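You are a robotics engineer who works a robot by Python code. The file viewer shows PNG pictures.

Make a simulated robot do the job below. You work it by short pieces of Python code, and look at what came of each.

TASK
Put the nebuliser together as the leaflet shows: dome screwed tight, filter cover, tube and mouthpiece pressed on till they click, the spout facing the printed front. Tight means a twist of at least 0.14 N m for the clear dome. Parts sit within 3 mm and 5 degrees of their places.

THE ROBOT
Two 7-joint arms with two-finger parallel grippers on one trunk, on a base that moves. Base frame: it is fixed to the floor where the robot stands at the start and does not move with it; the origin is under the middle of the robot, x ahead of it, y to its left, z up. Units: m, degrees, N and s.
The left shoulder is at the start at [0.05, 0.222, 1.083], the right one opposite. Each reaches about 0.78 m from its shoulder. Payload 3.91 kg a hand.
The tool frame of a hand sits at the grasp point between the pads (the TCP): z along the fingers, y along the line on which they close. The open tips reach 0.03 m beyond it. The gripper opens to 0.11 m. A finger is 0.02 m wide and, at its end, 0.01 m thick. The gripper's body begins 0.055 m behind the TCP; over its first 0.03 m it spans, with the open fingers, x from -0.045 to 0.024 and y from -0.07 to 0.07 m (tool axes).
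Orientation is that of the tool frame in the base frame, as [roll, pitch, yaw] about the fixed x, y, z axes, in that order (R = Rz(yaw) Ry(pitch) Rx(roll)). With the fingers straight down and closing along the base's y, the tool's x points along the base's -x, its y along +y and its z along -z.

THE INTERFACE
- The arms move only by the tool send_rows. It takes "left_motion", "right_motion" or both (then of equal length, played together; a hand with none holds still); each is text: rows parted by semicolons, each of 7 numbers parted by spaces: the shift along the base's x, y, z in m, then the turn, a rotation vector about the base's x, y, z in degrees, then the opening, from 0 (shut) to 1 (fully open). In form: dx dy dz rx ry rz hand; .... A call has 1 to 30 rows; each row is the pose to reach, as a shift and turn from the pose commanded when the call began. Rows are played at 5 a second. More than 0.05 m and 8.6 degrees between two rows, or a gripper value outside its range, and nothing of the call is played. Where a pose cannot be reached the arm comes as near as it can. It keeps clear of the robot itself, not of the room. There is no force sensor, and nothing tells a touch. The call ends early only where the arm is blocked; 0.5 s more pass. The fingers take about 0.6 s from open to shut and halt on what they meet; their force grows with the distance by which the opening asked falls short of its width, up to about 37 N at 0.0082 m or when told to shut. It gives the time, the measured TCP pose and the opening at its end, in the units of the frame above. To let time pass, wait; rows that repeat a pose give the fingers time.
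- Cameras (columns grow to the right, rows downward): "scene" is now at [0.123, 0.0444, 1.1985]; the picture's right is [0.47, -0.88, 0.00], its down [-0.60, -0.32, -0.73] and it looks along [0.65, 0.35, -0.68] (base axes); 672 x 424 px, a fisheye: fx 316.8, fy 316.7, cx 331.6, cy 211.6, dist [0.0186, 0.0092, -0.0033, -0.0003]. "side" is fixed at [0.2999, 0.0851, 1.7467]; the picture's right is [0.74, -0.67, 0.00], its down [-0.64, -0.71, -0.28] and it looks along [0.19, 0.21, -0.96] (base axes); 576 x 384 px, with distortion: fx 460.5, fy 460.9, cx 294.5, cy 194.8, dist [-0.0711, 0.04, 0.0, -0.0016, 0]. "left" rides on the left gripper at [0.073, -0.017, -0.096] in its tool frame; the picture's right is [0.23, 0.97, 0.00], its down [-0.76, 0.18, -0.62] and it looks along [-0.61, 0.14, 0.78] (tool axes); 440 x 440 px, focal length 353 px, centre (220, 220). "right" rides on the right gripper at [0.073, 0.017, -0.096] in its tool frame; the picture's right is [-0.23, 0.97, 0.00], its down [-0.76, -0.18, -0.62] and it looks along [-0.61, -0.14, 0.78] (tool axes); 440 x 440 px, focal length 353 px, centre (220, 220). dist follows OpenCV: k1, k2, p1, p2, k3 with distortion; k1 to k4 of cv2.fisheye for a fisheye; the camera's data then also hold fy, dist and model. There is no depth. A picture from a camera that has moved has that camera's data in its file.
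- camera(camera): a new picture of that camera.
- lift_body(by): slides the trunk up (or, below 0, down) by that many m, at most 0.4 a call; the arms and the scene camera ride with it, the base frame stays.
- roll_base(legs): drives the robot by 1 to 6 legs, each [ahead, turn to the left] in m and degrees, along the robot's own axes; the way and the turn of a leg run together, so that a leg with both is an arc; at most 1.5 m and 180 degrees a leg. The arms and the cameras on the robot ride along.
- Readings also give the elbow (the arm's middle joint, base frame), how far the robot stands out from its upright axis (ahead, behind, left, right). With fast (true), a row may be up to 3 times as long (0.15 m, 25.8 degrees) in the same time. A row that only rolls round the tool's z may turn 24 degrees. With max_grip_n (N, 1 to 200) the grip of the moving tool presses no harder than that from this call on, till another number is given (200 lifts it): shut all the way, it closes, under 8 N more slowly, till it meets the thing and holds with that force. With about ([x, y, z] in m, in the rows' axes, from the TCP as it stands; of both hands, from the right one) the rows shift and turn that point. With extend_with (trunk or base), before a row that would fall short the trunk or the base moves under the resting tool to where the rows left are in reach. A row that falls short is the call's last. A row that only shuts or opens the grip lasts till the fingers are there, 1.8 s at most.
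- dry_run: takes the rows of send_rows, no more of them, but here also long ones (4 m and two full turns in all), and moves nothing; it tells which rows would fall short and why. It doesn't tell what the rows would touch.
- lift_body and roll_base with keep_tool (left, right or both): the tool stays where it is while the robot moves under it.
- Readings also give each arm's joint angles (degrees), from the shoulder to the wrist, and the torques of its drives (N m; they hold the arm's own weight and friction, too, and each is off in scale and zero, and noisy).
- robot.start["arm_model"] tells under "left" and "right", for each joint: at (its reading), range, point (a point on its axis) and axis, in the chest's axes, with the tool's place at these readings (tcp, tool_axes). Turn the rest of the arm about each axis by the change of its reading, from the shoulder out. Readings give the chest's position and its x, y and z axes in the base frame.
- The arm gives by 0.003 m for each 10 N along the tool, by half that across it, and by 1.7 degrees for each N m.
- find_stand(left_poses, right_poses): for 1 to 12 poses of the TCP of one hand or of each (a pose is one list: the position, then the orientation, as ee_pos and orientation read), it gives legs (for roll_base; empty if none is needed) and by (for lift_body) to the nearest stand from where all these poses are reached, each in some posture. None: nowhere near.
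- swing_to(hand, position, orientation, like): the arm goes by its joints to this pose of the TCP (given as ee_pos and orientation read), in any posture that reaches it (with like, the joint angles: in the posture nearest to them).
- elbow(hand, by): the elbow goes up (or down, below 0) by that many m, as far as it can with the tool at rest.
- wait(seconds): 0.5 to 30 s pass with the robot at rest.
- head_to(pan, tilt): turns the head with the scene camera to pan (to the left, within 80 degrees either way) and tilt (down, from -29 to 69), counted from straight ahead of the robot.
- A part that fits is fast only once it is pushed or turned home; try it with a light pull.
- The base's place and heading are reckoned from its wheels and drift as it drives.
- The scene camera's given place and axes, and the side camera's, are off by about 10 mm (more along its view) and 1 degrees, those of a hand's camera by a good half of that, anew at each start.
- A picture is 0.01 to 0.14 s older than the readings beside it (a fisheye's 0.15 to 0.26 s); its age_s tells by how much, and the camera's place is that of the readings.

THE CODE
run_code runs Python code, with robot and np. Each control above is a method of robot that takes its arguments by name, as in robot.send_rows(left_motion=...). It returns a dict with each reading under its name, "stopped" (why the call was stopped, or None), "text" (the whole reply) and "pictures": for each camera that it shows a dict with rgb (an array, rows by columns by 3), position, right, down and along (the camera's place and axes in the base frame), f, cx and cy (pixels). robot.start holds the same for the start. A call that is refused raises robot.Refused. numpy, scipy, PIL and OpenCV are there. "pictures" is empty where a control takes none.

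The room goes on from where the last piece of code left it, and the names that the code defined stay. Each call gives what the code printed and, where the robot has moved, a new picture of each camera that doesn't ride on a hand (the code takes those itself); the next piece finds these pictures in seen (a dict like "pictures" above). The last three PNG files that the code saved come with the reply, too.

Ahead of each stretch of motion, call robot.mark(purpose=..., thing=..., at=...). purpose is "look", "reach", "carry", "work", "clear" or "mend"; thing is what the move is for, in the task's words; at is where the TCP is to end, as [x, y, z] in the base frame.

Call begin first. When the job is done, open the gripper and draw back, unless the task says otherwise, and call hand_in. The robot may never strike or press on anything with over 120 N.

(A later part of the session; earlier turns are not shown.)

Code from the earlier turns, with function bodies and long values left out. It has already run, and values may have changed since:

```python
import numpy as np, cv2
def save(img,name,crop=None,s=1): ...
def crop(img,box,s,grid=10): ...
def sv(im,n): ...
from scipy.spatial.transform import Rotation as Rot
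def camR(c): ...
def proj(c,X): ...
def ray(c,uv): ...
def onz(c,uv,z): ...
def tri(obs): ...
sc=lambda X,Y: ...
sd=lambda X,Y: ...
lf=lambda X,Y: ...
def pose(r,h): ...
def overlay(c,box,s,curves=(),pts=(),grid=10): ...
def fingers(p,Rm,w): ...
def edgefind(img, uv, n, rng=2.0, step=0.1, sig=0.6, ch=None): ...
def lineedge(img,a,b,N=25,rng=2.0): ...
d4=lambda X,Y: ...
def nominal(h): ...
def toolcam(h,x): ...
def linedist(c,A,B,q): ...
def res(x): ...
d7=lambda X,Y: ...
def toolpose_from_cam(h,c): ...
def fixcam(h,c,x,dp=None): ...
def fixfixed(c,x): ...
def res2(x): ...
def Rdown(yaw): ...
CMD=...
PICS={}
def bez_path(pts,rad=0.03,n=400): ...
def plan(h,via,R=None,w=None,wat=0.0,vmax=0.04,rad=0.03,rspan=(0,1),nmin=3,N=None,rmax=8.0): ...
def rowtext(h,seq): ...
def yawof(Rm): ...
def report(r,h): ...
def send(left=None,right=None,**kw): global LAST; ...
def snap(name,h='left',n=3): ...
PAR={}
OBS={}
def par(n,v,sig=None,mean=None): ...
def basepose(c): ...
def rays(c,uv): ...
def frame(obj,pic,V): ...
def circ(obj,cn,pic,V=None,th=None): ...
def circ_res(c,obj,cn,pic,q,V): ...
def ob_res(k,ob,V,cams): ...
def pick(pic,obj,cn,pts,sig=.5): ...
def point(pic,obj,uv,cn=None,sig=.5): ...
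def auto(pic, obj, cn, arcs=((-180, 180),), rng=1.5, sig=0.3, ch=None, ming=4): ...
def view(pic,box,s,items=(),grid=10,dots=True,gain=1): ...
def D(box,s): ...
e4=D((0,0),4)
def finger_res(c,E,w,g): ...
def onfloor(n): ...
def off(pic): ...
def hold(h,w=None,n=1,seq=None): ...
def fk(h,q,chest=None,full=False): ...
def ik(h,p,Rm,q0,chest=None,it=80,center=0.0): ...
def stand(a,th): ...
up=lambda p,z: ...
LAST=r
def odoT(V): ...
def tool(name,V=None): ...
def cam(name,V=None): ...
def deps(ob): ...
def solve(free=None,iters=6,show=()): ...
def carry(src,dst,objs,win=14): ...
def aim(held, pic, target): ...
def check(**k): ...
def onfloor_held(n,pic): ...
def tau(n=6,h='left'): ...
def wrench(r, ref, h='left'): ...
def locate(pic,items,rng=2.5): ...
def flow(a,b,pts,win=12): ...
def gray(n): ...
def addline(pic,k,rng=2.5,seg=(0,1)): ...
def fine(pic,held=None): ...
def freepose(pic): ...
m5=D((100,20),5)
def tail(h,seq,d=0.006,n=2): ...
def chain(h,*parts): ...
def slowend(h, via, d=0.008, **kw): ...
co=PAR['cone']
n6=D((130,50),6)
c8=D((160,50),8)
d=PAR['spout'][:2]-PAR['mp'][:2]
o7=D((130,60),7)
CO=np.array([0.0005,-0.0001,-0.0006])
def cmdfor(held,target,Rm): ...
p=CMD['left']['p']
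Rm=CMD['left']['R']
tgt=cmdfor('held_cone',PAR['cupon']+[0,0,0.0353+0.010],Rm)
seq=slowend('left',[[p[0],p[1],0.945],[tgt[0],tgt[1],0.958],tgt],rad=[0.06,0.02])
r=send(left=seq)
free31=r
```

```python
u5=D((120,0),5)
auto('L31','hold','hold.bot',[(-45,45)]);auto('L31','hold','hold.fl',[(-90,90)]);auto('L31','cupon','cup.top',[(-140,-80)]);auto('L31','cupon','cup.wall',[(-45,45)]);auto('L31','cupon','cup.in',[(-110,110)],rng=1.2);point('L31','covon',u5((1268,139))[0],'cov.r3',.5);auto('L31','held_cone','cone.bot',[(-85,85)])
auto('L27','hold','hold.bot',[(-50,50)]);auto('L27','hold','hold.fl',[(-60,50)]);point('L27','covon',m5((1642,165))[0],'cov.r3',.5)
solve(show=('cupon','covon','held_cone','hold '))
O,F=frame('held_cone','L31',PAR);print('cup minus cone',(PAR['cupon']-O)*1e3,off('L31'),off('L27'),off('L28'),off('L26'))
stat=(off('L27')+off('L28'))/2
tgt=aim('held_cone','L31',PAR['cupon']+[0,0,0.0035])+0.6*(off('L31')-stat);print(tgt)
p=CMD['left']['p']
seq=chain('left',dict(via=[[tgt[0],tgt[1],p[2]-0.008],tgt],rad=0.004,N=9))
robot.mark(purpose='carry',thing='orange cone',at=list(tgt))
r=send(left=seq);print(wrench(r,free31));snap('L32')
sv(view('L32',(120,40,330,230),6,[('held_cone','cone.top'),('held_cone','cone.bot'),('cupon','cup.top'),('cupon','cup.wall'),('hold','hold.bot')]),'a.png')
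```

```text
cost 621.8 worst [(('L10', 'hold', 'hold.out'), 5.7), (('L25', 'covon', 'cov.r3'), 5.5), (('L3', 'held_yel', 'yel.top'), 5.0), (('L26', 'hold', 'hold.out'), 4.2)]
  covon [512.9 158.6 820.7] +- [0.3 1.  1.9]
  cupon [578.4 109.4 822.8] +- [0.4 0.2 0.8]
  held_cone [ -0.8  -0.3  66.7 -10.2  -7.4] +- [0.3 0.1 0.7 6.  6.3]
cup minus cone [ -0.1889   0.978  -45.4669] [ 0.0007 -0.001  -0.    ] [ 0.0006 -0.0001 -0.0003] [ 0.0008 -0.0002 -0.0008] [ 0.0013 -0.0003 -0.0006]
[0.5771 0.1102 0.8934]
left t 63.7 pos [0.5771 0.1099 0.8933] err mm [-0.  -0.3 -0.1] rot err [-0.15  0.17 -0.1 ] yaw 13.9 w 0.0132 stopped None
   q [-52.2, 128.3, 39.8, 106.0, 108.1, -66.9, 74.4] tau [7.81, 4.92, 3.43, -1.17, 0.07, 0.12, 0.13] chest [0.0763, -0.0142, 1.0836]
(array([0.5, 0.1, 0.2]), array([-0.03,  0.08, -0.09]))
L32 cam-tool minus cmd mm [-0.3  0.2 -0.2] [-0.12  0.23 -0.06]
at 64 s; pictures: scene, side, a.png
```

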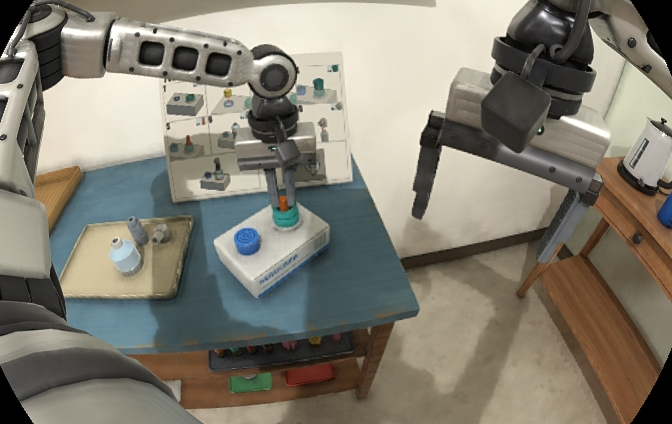

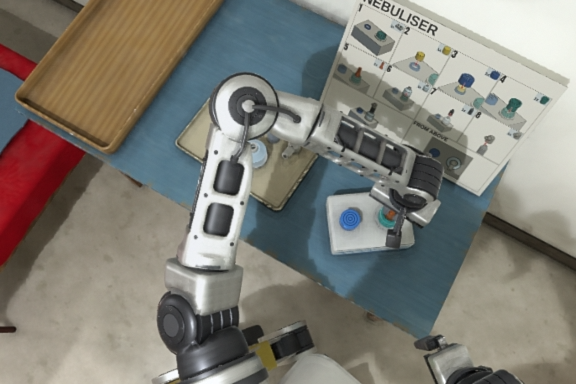

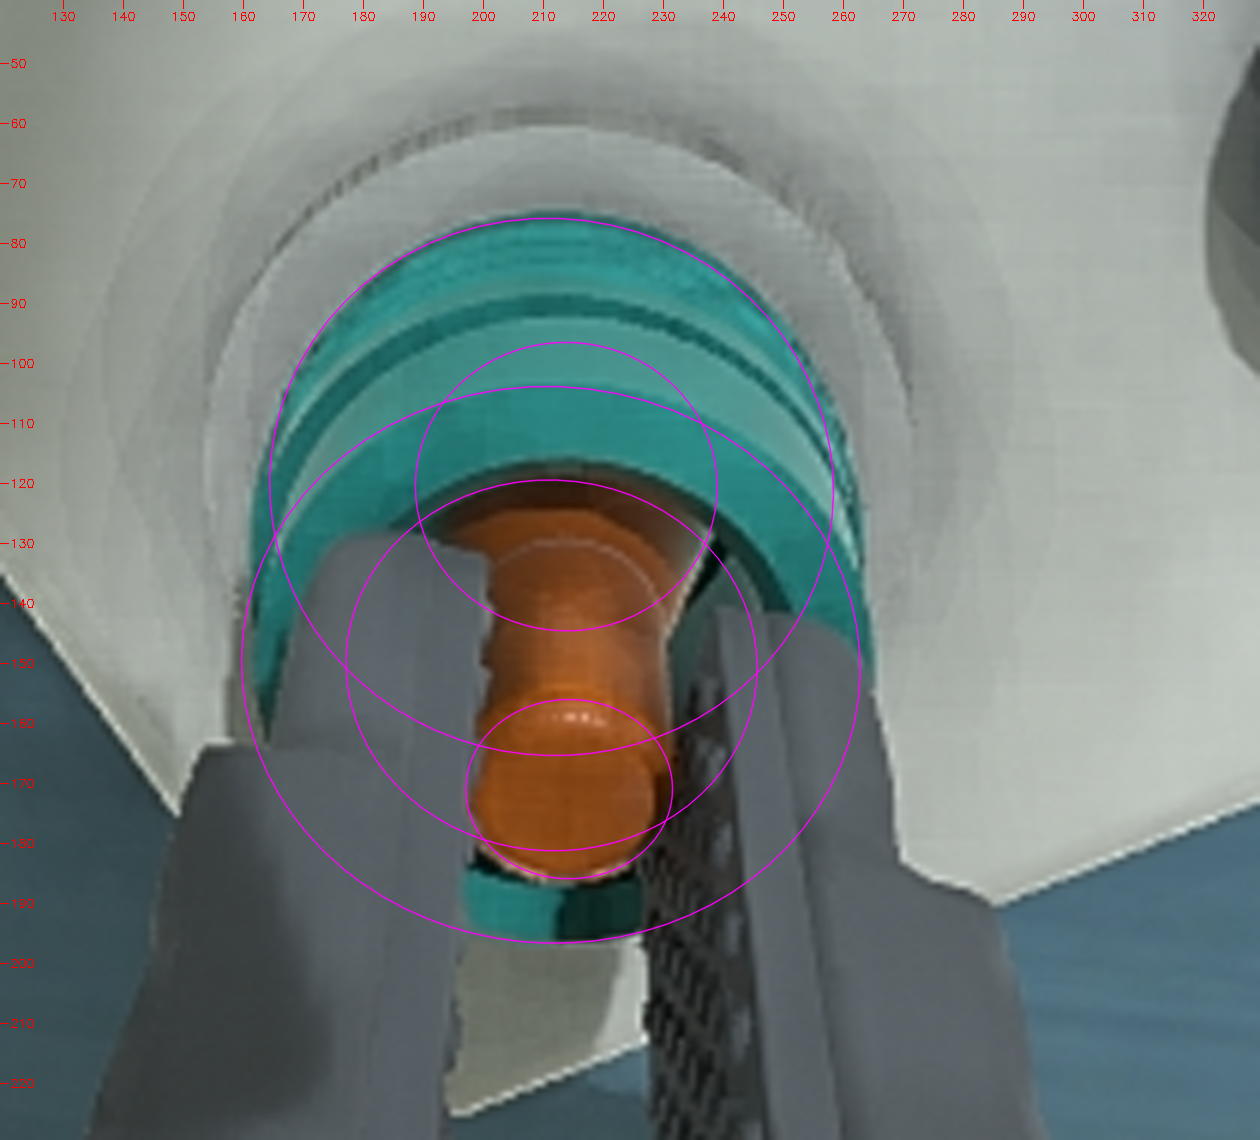

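```python
for k in('left','far','front'):
    v=PAR['ln_'+k];d=v[2:]-v[:2];n=np.array([-d[1],d[0]])/np.linalg.norm(d);print(k,v,'dir',np.degrees(np.arctan2(d[1],d[0])),'dist to holder',(PAR['hold'][:2]-v[:2])@n)
d=PAR['hold'][:2]-PAR['ring'][:2];print('ring->holder',np.degrees(np.arctan2(d[1],d[0])),np.linalg.norm(d))
ang=np.arctan2(d[1],d[0]);U=np.array([np.cos(ang),np.sin(ang),0]);Vv=np.array([-np.sin(ang),np.cos(ang),0]);H=np.r_[PAR['hold'][:2],0.8215]
touch=H-0.098*U-0.042*Vv;print('touch',touch)
def Rtilt(az,t): return Rot.from_euler('z',az,degrees=True).as_matrix()@Rot.from_euler('y',-t,degrees=True).as_matrix()@Rdown(0)
RR=Rtilt(45,50);tcpR=touch-RR@[0.0095,0,0.03];print(tcpR)
p,Rm=pose(LAST,'right');CMD['right'].update(p=p,R=Rm);print(p,yawof(Rm))
seqR=plan('right',[tcpR+[-0.02,-0.03,0.09],tcpR+[0,0,0.015]],R=RR,w=0,rad=0.06);print(len(seqR))
print(robot.dry_run(right_motion=rowtext('right',seqR+[(tcpR-[0,0,.005],RR,0)]))['text'])
q=np.array(LAST['right_joint angles']);C=np.array(LAST['chest axes']).T;ch=np.array(LAST['chest position'])
for p_,R_,g in seqR: q,e=ik('right',C.T@(p_-ch),C.T@R_,q,[0,0,0])
print(np.round(q),e,C@fk('right',q,[0,0,0],True)[2][3]+ch)
snap('side1','side')
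sv(overlay(cam('side1'),(300,160,440,280),8,[],[touch,H]),'a.png')
```

```text
left [0.4587 0.1501 0.5058 0.2137] dir 53.44148586067612 dist to holder -0.1208433309733092
far [0.5943 0.1682 0.548  0.2024] dir 143.46344172547484 dist to holder 0.05662101474886118
front [0.5226 0.0773 0.4793 0.1095] dir 143.43262077233481 dist to holder -0.0590157321691032
ring->holder -36.160161723867404 0.08203822648360275
touch [0.4748 0.1331 0.8215]
[0.4629 0.1212 0.8481]
[ 0.3973 -0.1275  1.04  ] -20.30000000000002
14
every row is in reach
[  84.  -12. -104.   97. -144.   49. -112.] 3.557219788247408e-08 [ 0.3421 -0.2632  1.0467]
at 64 s; pictures: scene, side, a.png
```

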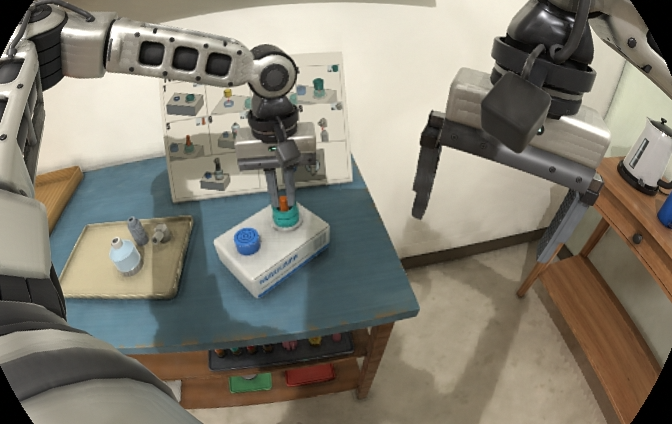

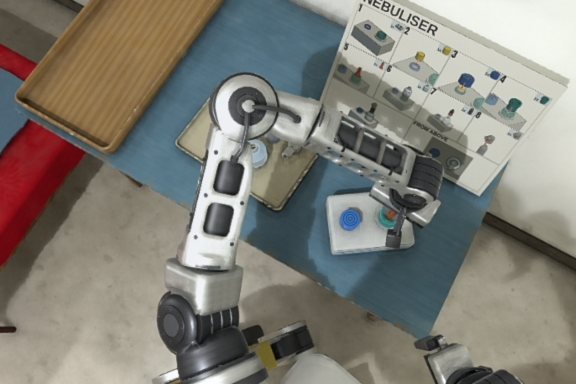

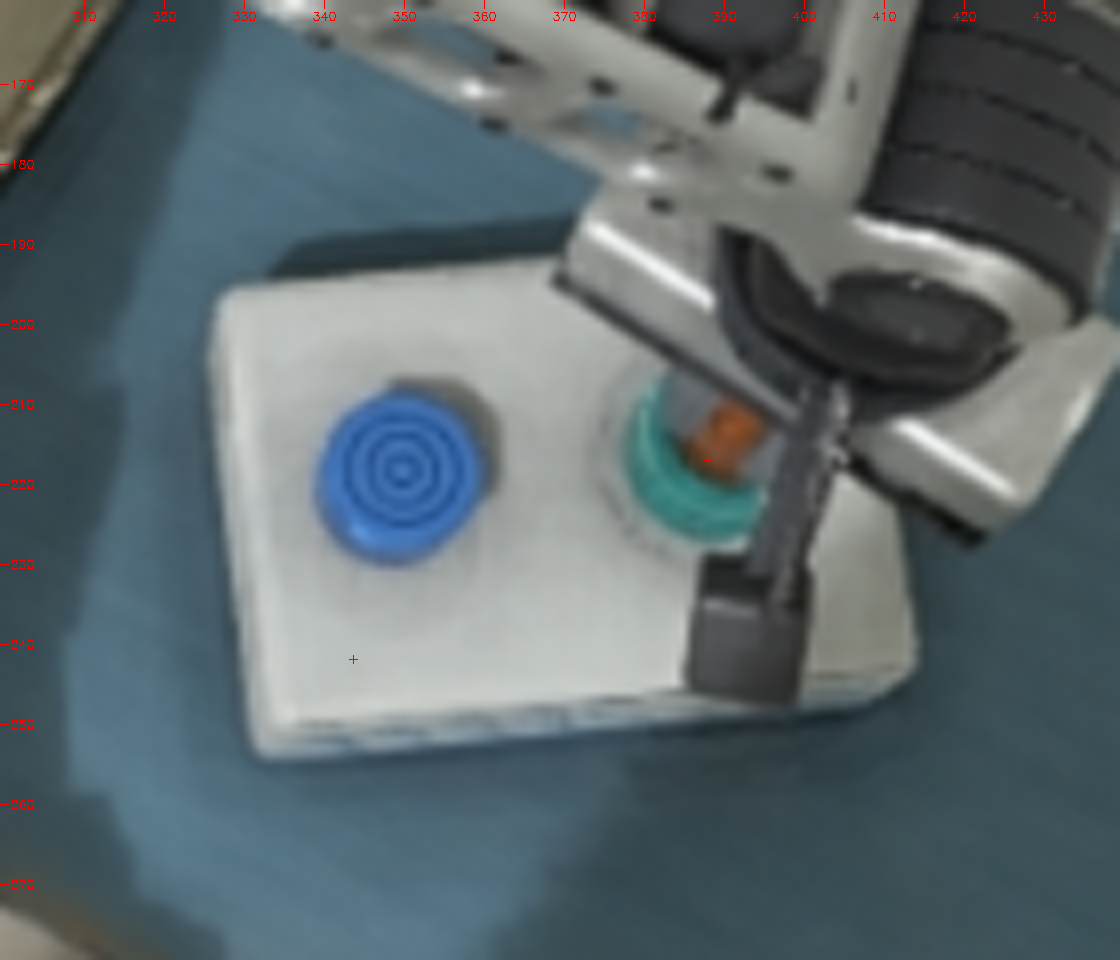

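```python
p=CMD['left']['p']
robot.mark(purpose='clear',thing='orange cone',at=list(p))
r=send(left=[(p-[0,0,0.0006],CMD['left']['R'],0.04/0.11)]);snap('L33')
sv(view('L33',(140,60,290,210),7,[('cupon','cup.top'),('hold','hold.bot')]),'a.png')
dm=PAR['dome'];p=CMD['left']['p']
tgt=np.array([dm[0],dm[1],PAR['floor'][0]+0.045])-[0.0004,-0.0005,-0.0006]
seq=slowend('left',[[p[0],p[1],0.935],[tgt[0],tgt[1],0.925],tgt],rad=[0.025,0.045],w=0.078,wat=0.2,d=0.012)
seqR=slowend('right',[tcpR+[-0.02,-0.03,0.09],tcpR+[0,0,0.015]],R=RR,w=0,rad=0.06,N=len(seq)-2)
while len(seqR)<len(seq): seqR=[(CMD['right']['p'],CMD['right']['R'],CMD['right']['g'])]+seqR
print(len(seq),len(seqR));check(left=seq,right=seqR)
robot.mark(purpose='reach',thing='dome',at=list(tgt))
r=send(left=seq,right=seqR);snap('L34');snap('R1','right');freeR=r
sv(view('L34',(90,40,340,290),5,[('dome',k) for k in('dome.bot','dome.sh','dome.top','dome.hole')]),'b.png')
c=cam('R1');sv(overlay(c,(0,0,440,330),3,[circ('hold','hold.fl','R1'),circ('cupon','cup.top','R1'),circ('covon','cov.bot','R1')],[touch],grid=20),'c.png')
```

```text
left t 64.3 pos [0.5778 0.1089 0.8918] err mm [ 0.7 -1.3 -1. ] rot err [-0.15  0.17 -0.1 ] yaw 13.9 w 0.04 stopped None
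   q [-52.3, 128.3, 39.8, 106.0, 108.0, -66.8, 74.5] tau [8.09, 5.42, 3.21, -1.19, 0.08, 0.05, 0.08] chest [0.0762, -0.0141, 1.0836]
L33 cam-tool minus cmd mm [-0.4 -0.6 -1.7] [-0.1   0.15 -0.05]
17 17
left t 68.0 pos [0.4689 0.4099 0.81  ] err mm [-0.5 -1.3  0.1] rot err [-0.15  0.17 -0.2 ] yaw 13.8 w 0.0782 stopped None
   q [-49.8, 56.3, 53.2, 110.4, 69.9, -95.9, 26.6] tau [0.93, 9.24, 3.87, 1.5, 0.01, 0.09, 0.1] chest [0.0766, -0.0143, 1.0847]
right t 68.0 pos [0.4621 0.1222 0.8639] err mm [-0.8  1.   0.8] rot err [-0.21 -0.07 -0.33] yaw 44.9 w 0.0 stopped None
   q [85.6, -12.4, -105.6, 96.9, -144.1, 47.8, -110.0] tau [10.78, -1.88, 4.83, 0.2, -0.32, -0.27, -0.11] chest [0.0766, -0.0143, 1.0847]
L34 cam-tool minus cmd mm [0.7 0.4 0. ] [-0.12  0.18 -0.06]
R1 cam-tool minus cmd mm [ 0.3  1.3 -0.1] [-0.07 -0.1  -0.2 ]
at 68 s; pictures: scene, side, a.png, b.png, c.png
```

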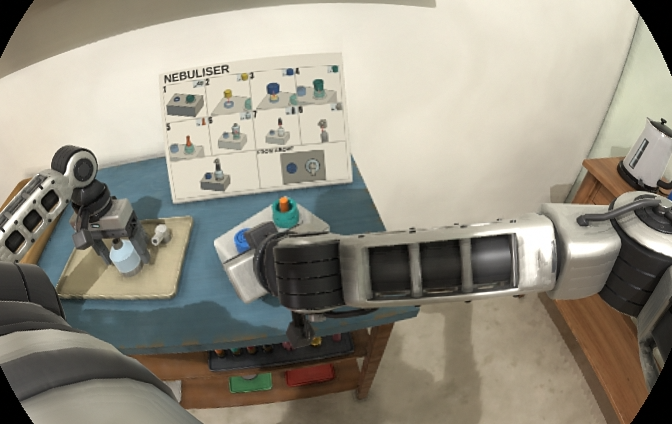

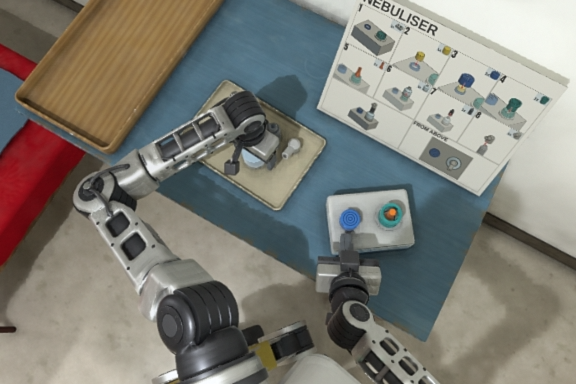

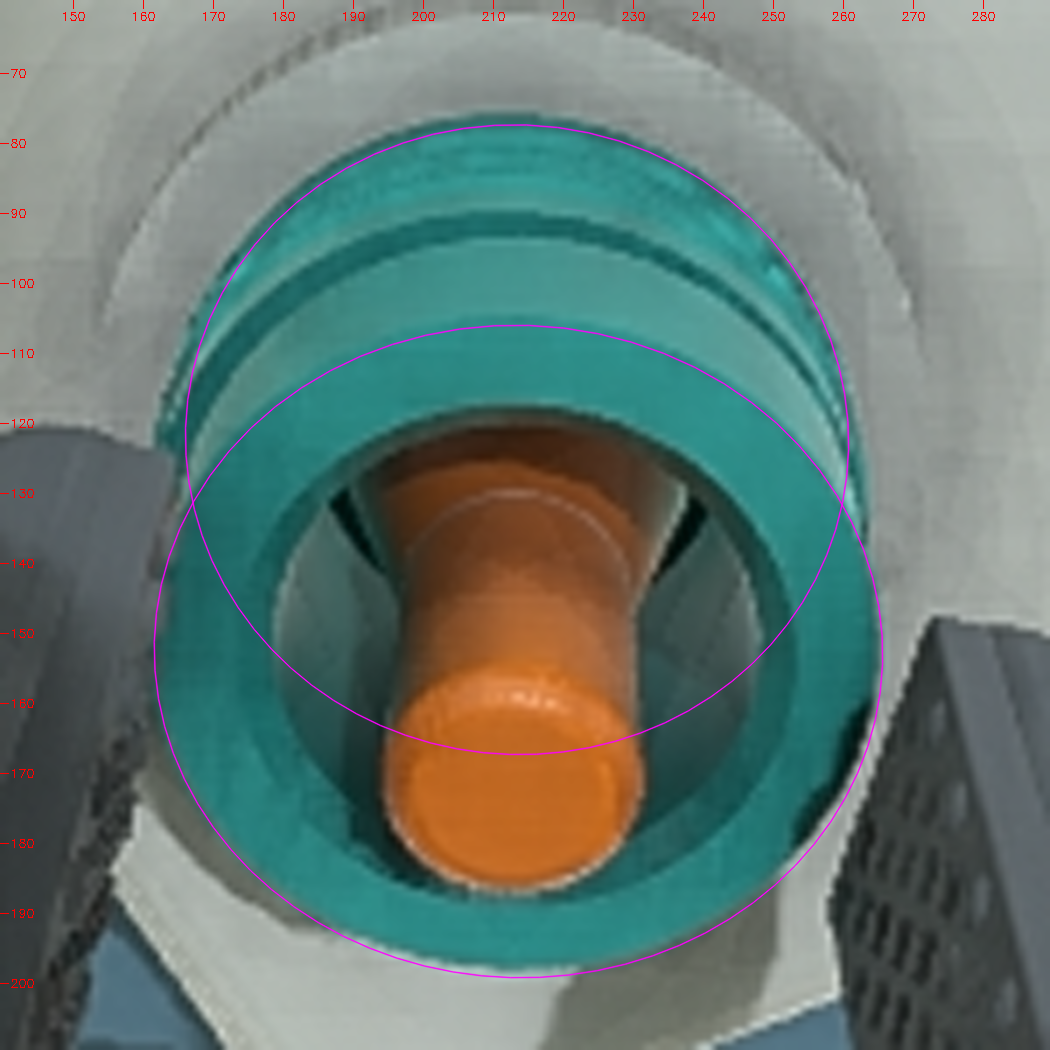

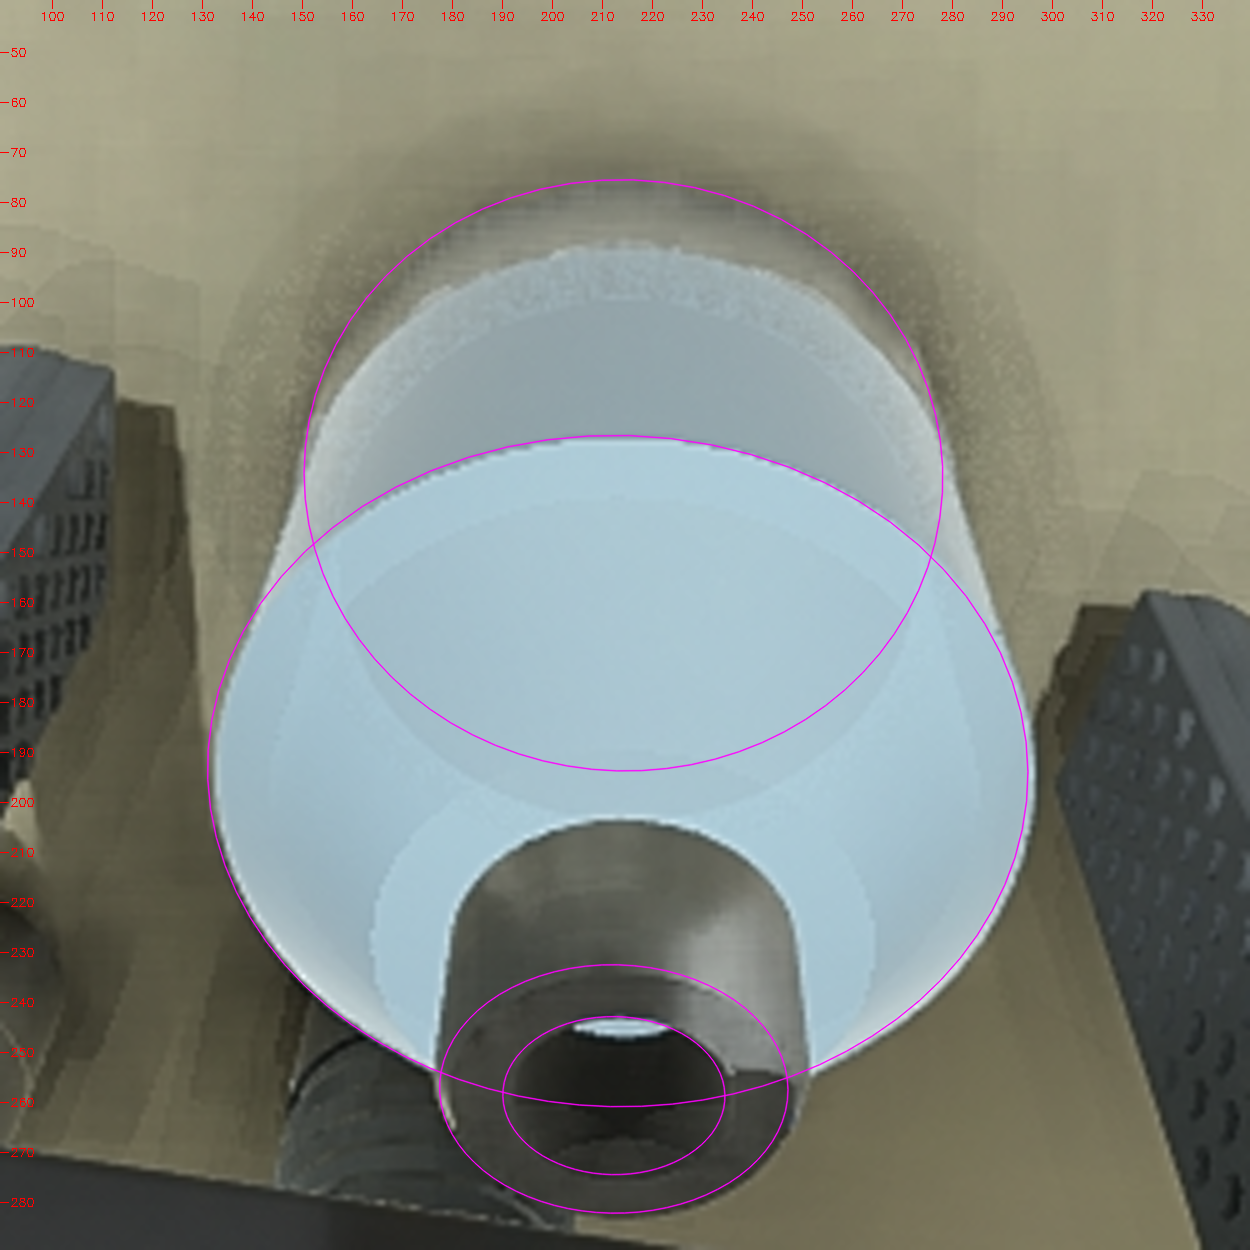

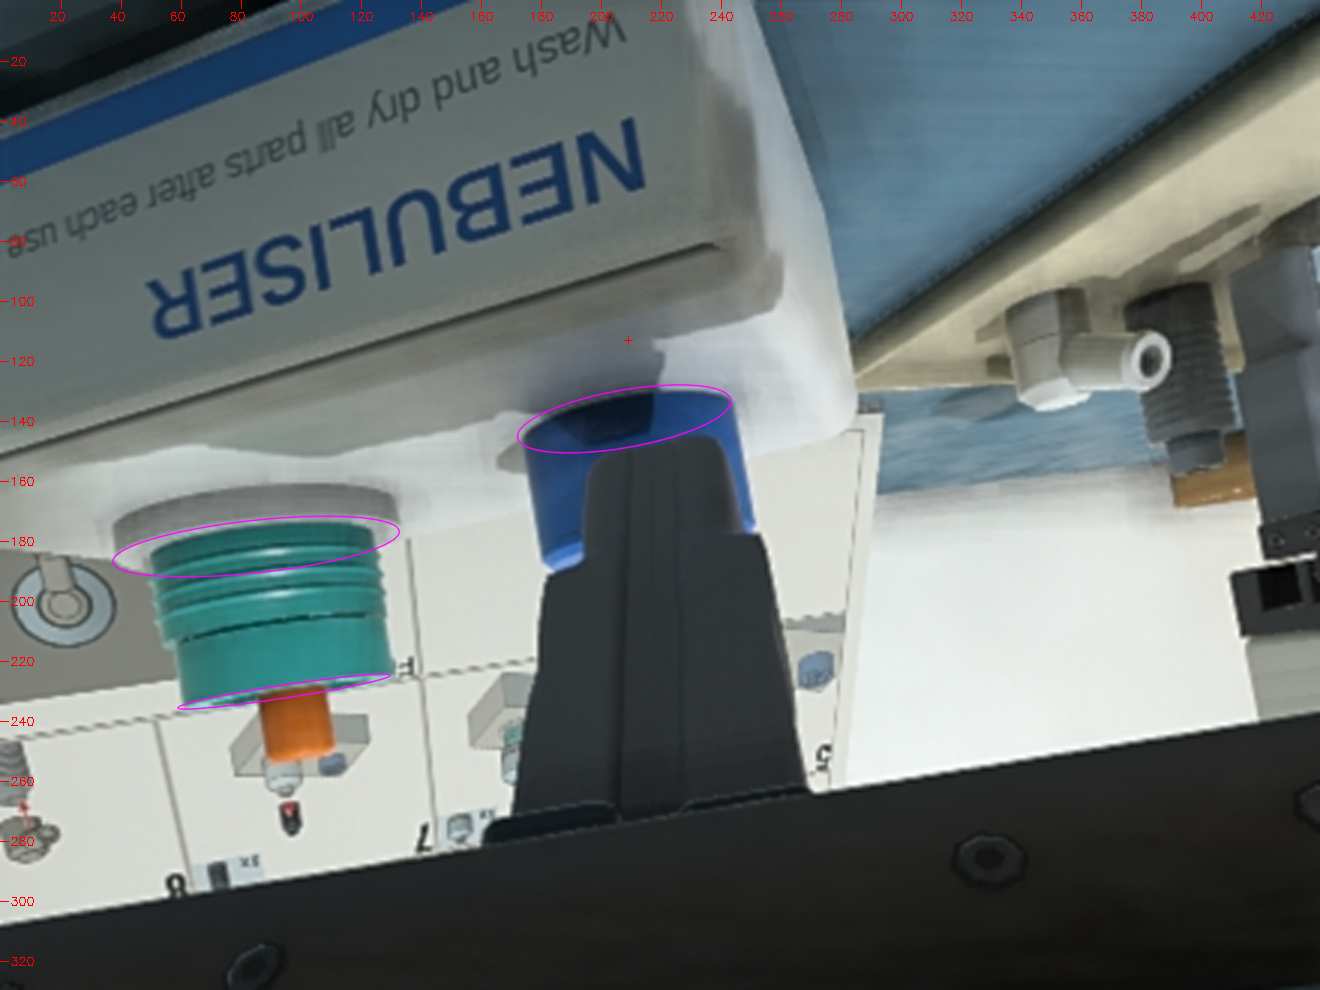

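```python
robot.mark(purpose='reach',thing='dome',at=list(CMD['left']['p']))
r=send(left=hold('left',0),max_grip_n=16);snap('L35')
par('held_dome',[0,0,.0455])
w5=D((90,40),5)
onfloor_held('held_dome','L35');solve(free=['held_dome'])
for rng in(3,1.2):
    auto('L35','held_dome','dome.sh',[(-50,50),(110,140),(220,250)],rng=rng);auto('L35','held_dome','dome.nk',[(-70,70)],rng=rng);auto('L35','held_dome','dome.sk',[(-50,50)],rng=rng)
    solve(free=['held_dome','pose_L35'],show=('held',))
sv(view('L35',(90,40,340,290),5,[('held_dome',k) for k in('dome.bot','dome.sh','dome.top','dome.hole','dome.nk')]),'b.png')
sv(np.ascontiguousarray(crop(PICS['R1']['rgb'],(20,110,280,270),6,0)[::-1,::-1]),'a.png')
```

```text
left t 69.9 pos [0.4689 0.4098 0.8101] err mm [-0.5 -1.4  0.2] rot err [-0.15  0.17 -0.2 ] yaw 13.8 w 0.0524 stopped None
   q [-49.8, 56.3, 53.3, 110.4, 69.9, -95.8, 26.6] tau [0.82, 9.29, 3.35, 1.25, 0.08, 0.06, 0.05] chest [0.0766, -0.0143, 1.0847]
L35 cam-tool minus cmd mm [0.8 0.3 0.1] [-0.13  0.15 -0.06]
cost 0.0 worst [(('floor', 'held_dome'), 0.0)]
cost 20.6 worst [(('L35', 'held_dome', 'dome.sk'), 4.3), (('L35', 'held_dome', 'dome.sh'), 2.3), (('L35', 'held_dome', 'dome.nk'), 1.2), (('floor', 'held_dome'), 0.0)]
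  held_dome [-0.5  0.  45.7] +- [0.1 0.  0.1]
cost 20.2 worst [(('L35', 'held_dome', 'dome.sk'), 4.0), (('L35', 'held_dome', 'dome.sh'), 2.8), (('L35', 'held_dome', 'dome.nk'), 1.0), (('floor', 'held_dome'), 0.0)]
  held_dome [-0.5  0.  45.8] +- [0.1 0.  0.1]
at 70 s; pictures: scene, side, b.png, a.png
```

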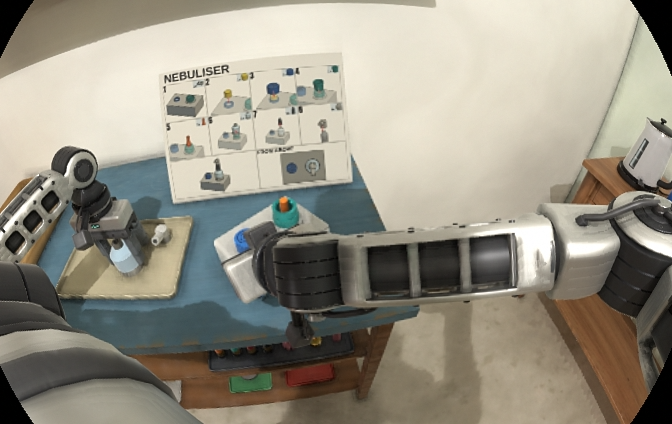

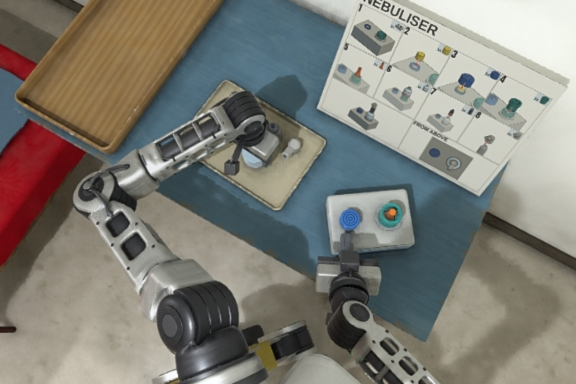

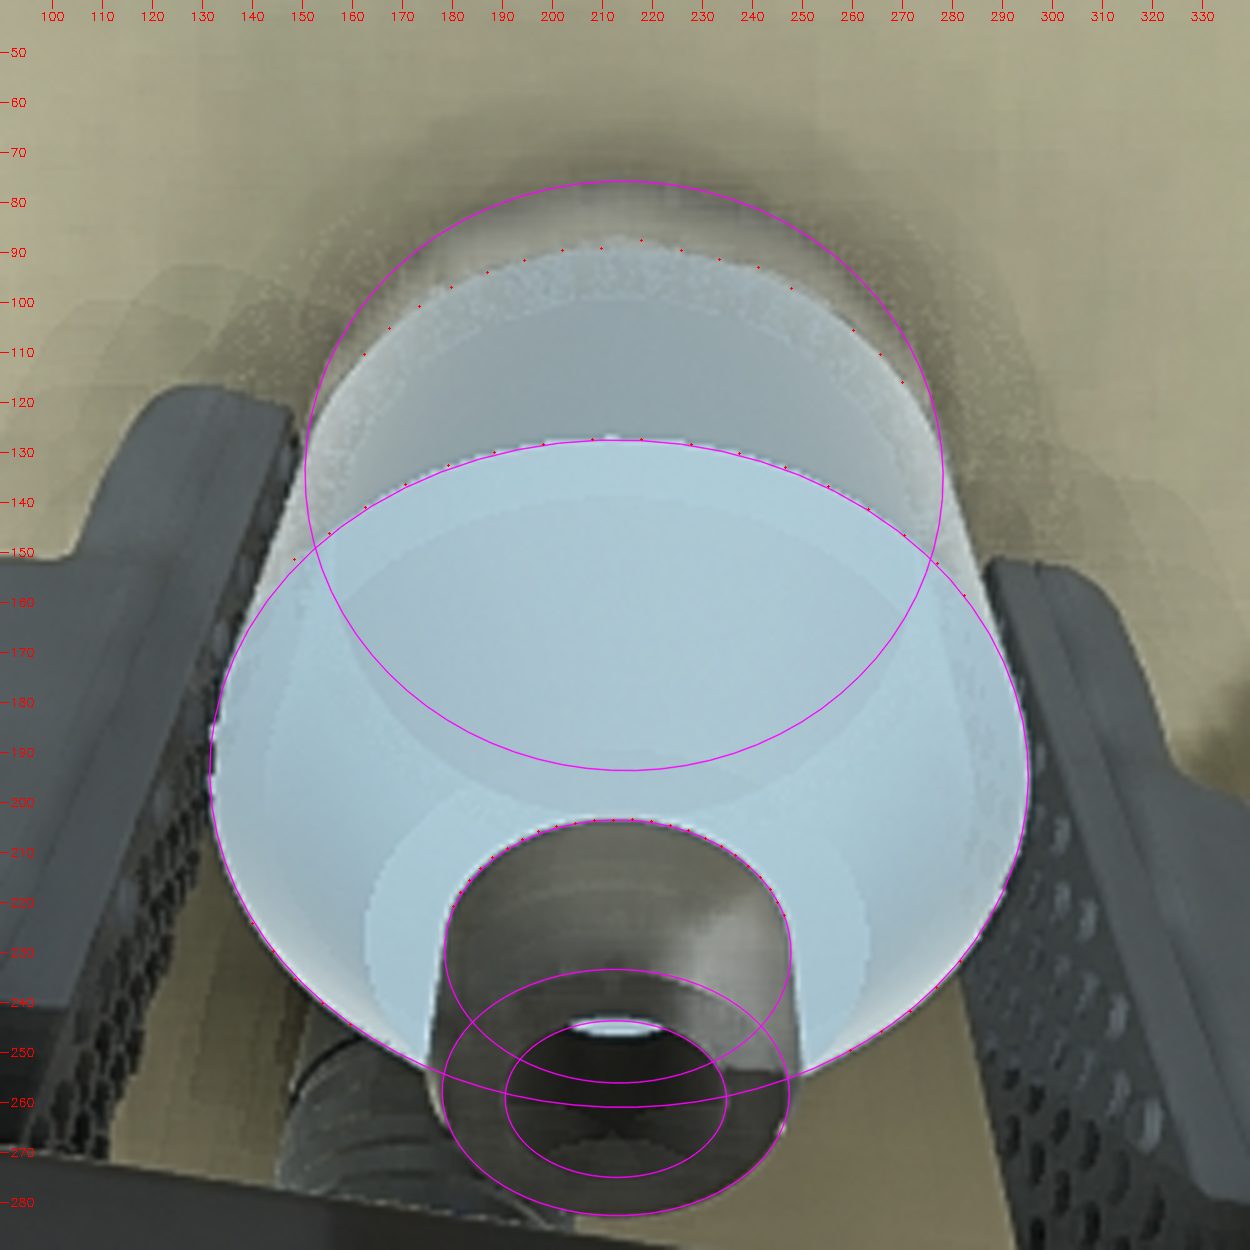

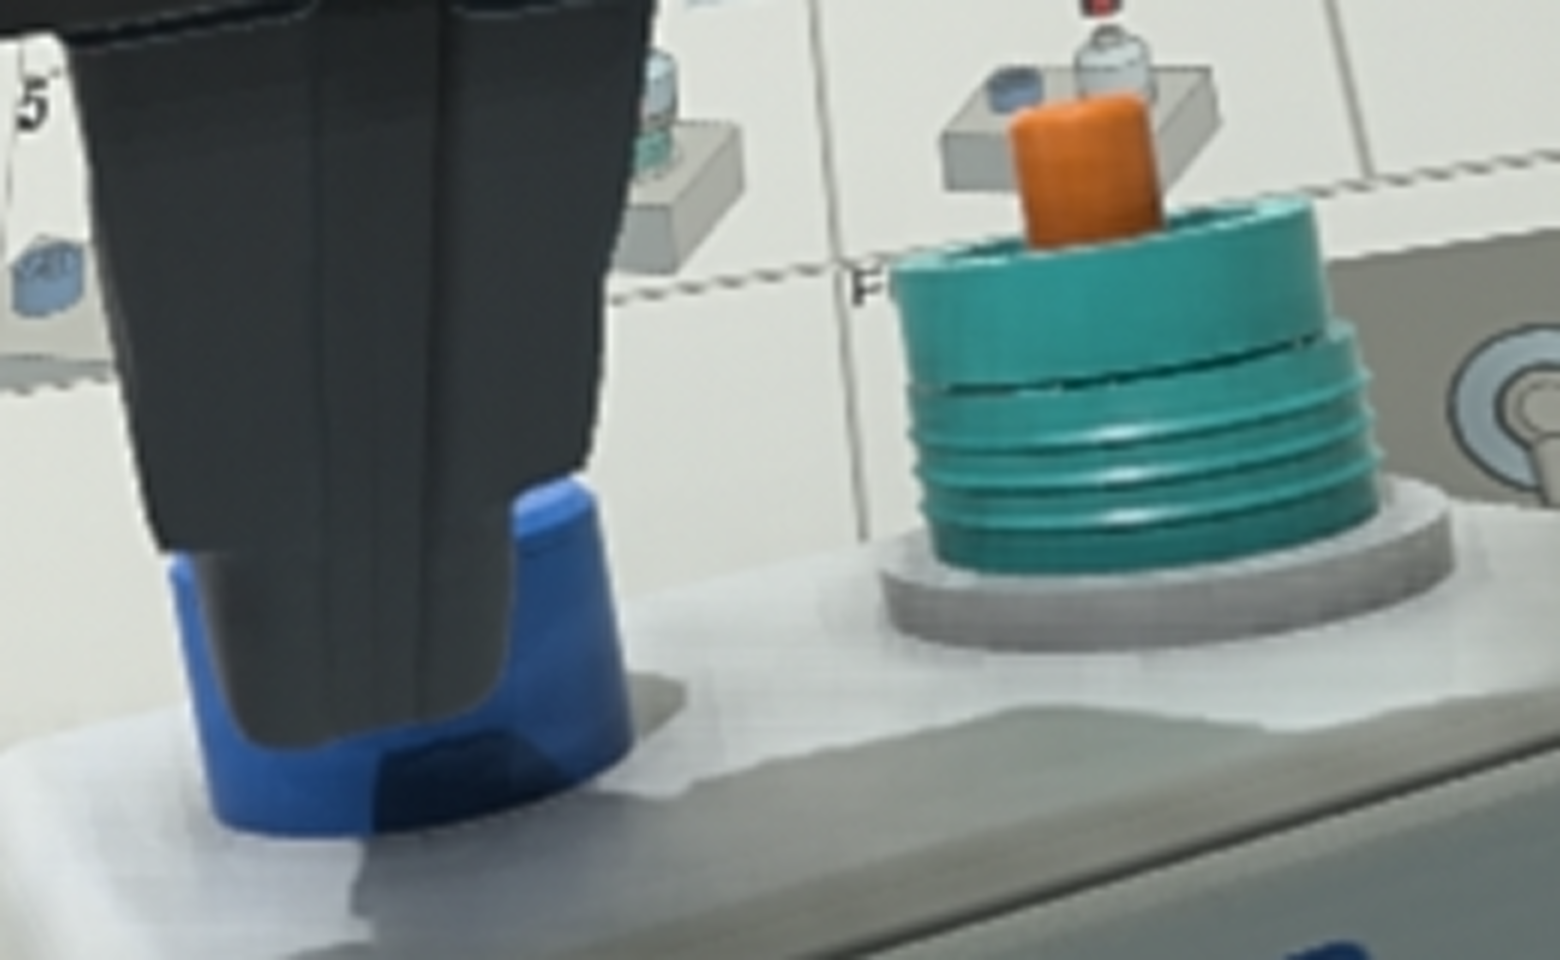

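```python
p=CMD['left']['p'];YAW0=104;Rm=Rdown(YAW0)
tgt=cmdfor('held_dome',np.r_[PAR['hold'][:2],0.8635],Rm);print(tgt)
seq=slowend('left',[[p[0],p[1],0.945],[tgt[0],tgt[1],0.955],tgt],rad=[0.055,0.018],R=Rm,rspan=(0.12,0.92),d=0.01)
pR=CMD['right']['p'];tR=pR+[0,0,-0.0195]
sR=plan('right',[tR],N=6);seqR=[(pR,RR,0)]*(len(seq)-8)+sR+[sR[-1]]*2
print(len(seq));check(left=seq,right=seqR)
robot.mark(purpose='carry',thing='dome',at=list(tgt-[0,0,0.032]))
r=send(left=seq,right=seqR);print(wrench(r,freeR,'right'));print([l for l in r['text'].split('\n') if 'allow' in l]);snap('L36');snap('R2','right');free36=r
sv(view('L36',(60,0,400,290),4,[('held_dome',k) for k in('dome.bot','dome.sh','dome.nk')]+[('hold',k) for k in('hold.bot','hold.fl')]),'b.png')
def rview(pic,items,box=(10,130,180,300),s=6):
    return np.ascontiguousarray(overlay(cam(pic),box,s,items,grid=0)[::-1,::-1])
sv(rview('R2',[circ('hold','hold.fl','R2'),circ('held_dome','dome.bot','L36')]),'a.png')
```

```text
[0.5784 0.1088 0.9099]
20
left t 74.2 pos [0.5794 0.1083 0.9105] err mm [ 1.  -0.5  0.6] rot err [-0.02 -0.32  0.  ] yaw 104.0 w 0.0524 stopped None
   q [-49.2, 129.1, 38.5, 106.1, 110.0, -67.5, 163.9] tau [7.65, 5.21, 3.14, -1.09, 0.02, 0.1, 0.08] chest [0.0766, -0.0138, 1.085]
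right t 74.2 pos [0.4639 0.1214 0.8493] err mm [1.  0.2 5.7] rot err [ 0.35 -0.35 -0.  ] yaw 45.0 w 0.0 stopped None
   q [83.1, -12.2, -107.1, 95.9, -147.5, 46.6, -109.1] tau [8.5, -0.9, 2.24, 0.42, 0.45, 0.19, -0.08] chest [0.0766, -0.0138, 1.085]
(array([1.8, 2.3, 5.3]), array([-0.01, -0.01,  0.04]))
["left joints allow a turn about the tool's z of: [340.0, -20.0]", "right joints allow a turn about the tool's z of: [330.0, -100.0]"]
L36 cam-tool minus cmd mm [-0.8  0.3  1. ] [-0.09 -0.22  0.08]
R2 cam-tool minus cmd mm [ 1.6 -0.5  5.6] [ 0.39 -0.26 -0.04]
at 74 s; pictures: scene, side, b.png, a.png
```

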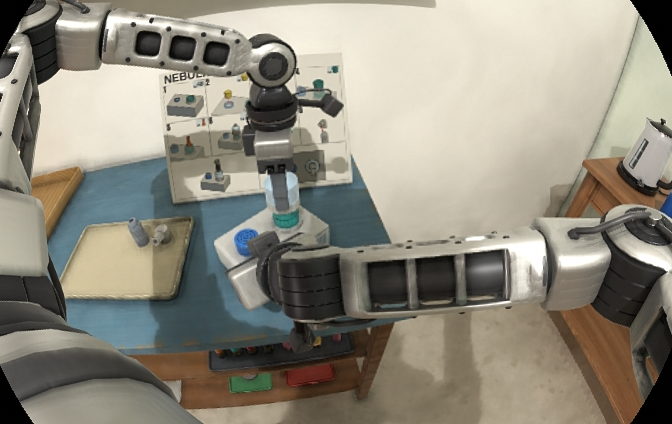

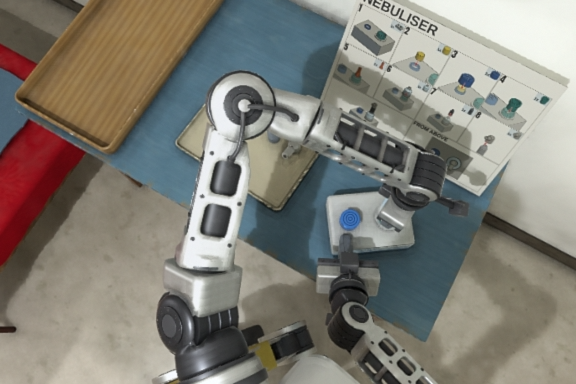

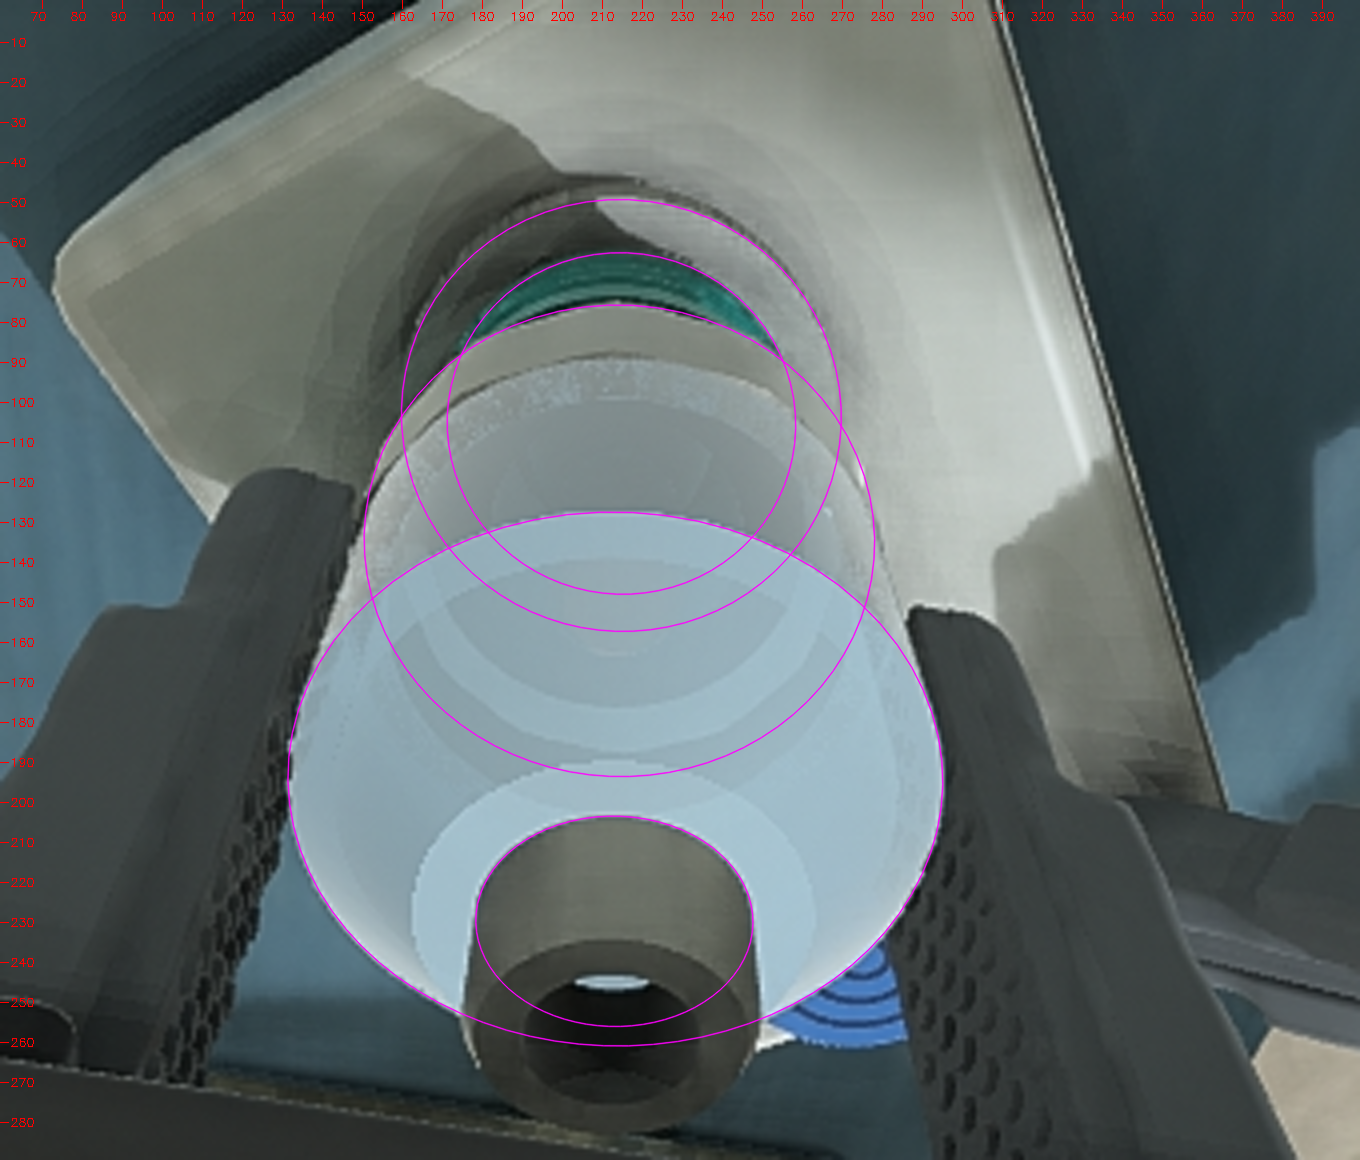

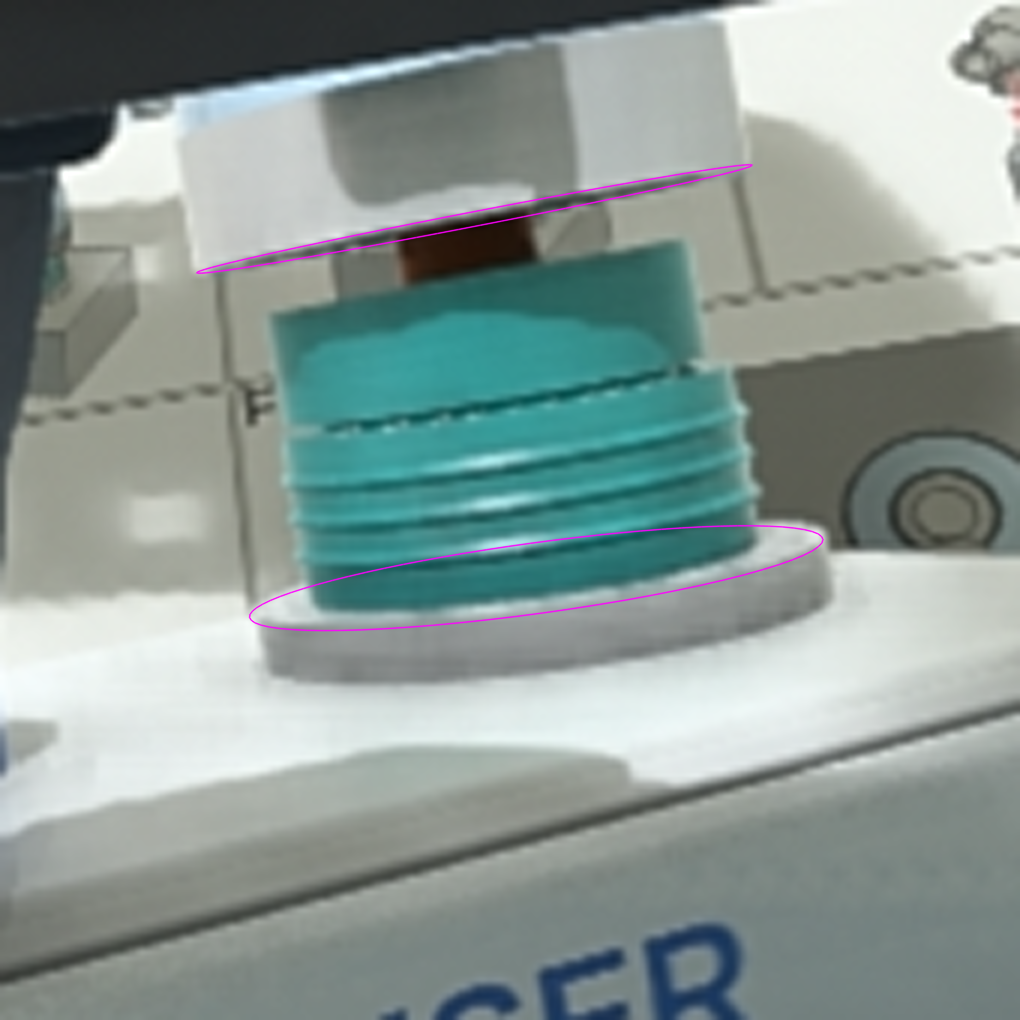

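```python
auto('L36','hold','hold.bot',[(-55,55)],rng=2);auto('L36','hold','hold.fl',[(-80,-5)],rng=2);auto('L36','held_dome','dome.bot',[(-60,60)]);auto('L36','held_dome','dome.sh',[(-50,50),(110,130),(225,245)]);auto('L36','held_dome','dome.nk',[(-70,70)])
x4=D((60,0),4)
solve(show=('held_dome','pose_L36','mount_left','hold ','dome'))
O,F=frame('held_dome','L36',PAR);print('holder minus dome',(PAR['hold']-O)*1e3,off('L36'),F[:,2])
tgt=aim('held_dome','L36',np.r_[PAR['hold'][:2],0.8325]);print(tgt)
p=CMD['left']['p']
seq=plan('left',[[tgt[0],tgt[1],p[2]-0.005],tgt],rad=0.003,N=8)
robot.mark(purpose='carry',thing='dome',at=list(tgt))
r=send(left=seq);print(wrench(r,free36));snap('L37');snap('R3','right')
sv(view('L37',(60,0,400,290),4,[('held_dome',k) for k in('dome.bot','dome.sh','dome.nk')]+[('hold',k) for k in('hold.bot','hold.fl')]),'b.png')
sv(rview('R3',[circ('held_dome','dome.bot','L37')]),'a.png')
```

```text
cost 670.1 worst [(('L10', 'hold', 'hold.out'), 5.6), (('L25', 'covon', 'cov.r3'), 5.5), (('L36', 'hold', 'hold.bot'), 5.1), (('L3', 'held_yel', 'yel.top'), 5.0)]
  mount_left [-5.3  2.4  2.2 -5.3 -4.2 -0.4] +- [0.2 0.2 0.3 0.8 1.4 1.2]
  dome [469.8 410.6 764.2] +- [0.4 0.4 0.5]
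  dome.bot [27.2 -0. ] +- [0.2 0. ]
  dome.top [ 9.5 71.3] +- [0.3 0.4]
  dome.hole [ 6.  71.5] +- [0.1 0.3]
  dome.sh [26.8 45.7] +- [0.1 0.3]
  dome.sk [26.8 13.2] +- [0.2 0.5]
  dome.nk [10.4 59.6] +- [0.1 0.3]
  held_dome [-0.5  0.  45.8] +- [0.2 0.1 0.4]
  pose_L36 [-0.2 -0.1  0.3 -0.1  0.2  0. ] +- [0.4 0.3 0.5 1.7 1.7 1.7]
holder minus dome [  0.4949   0.1833 -19.7973] [-0.0001 -0.0002  0.0011] [-0.0045  0.0011  1.    ]
[0.5789 0.109  0.8772]
left t 75.8 pos [0.5783 0.1087 0.8798] err mm [-0.6 -0.3  2.6] rot err [ 0.05 -0.19 -0.1 ] yaw 103.9 w 0.0524 stopped None
   q [-51.0, 131.8, 34.0, 105.6, 110.0, -61.2, 163.6] tau [6.75, 5.45, 2.74, -1.29, 0.01, 0.41, 0.01] chest [0.0763, -0.0136, 1.0842]
(array([-1.4,  1.1,  3.1]), array([ 0.05, -0.1 ,  0.05]))
L37 cam-tool minus cmd mm [1.2 0.7 1.9] [ 0.01 -0.18 -0.15]
R3 cam-tool minus cmd mm [ 1.1 -0.6  5.5] [ 0.38 -0.24 -0.06]
at 76 s; pictures: scene, side, b.png, a.png
```

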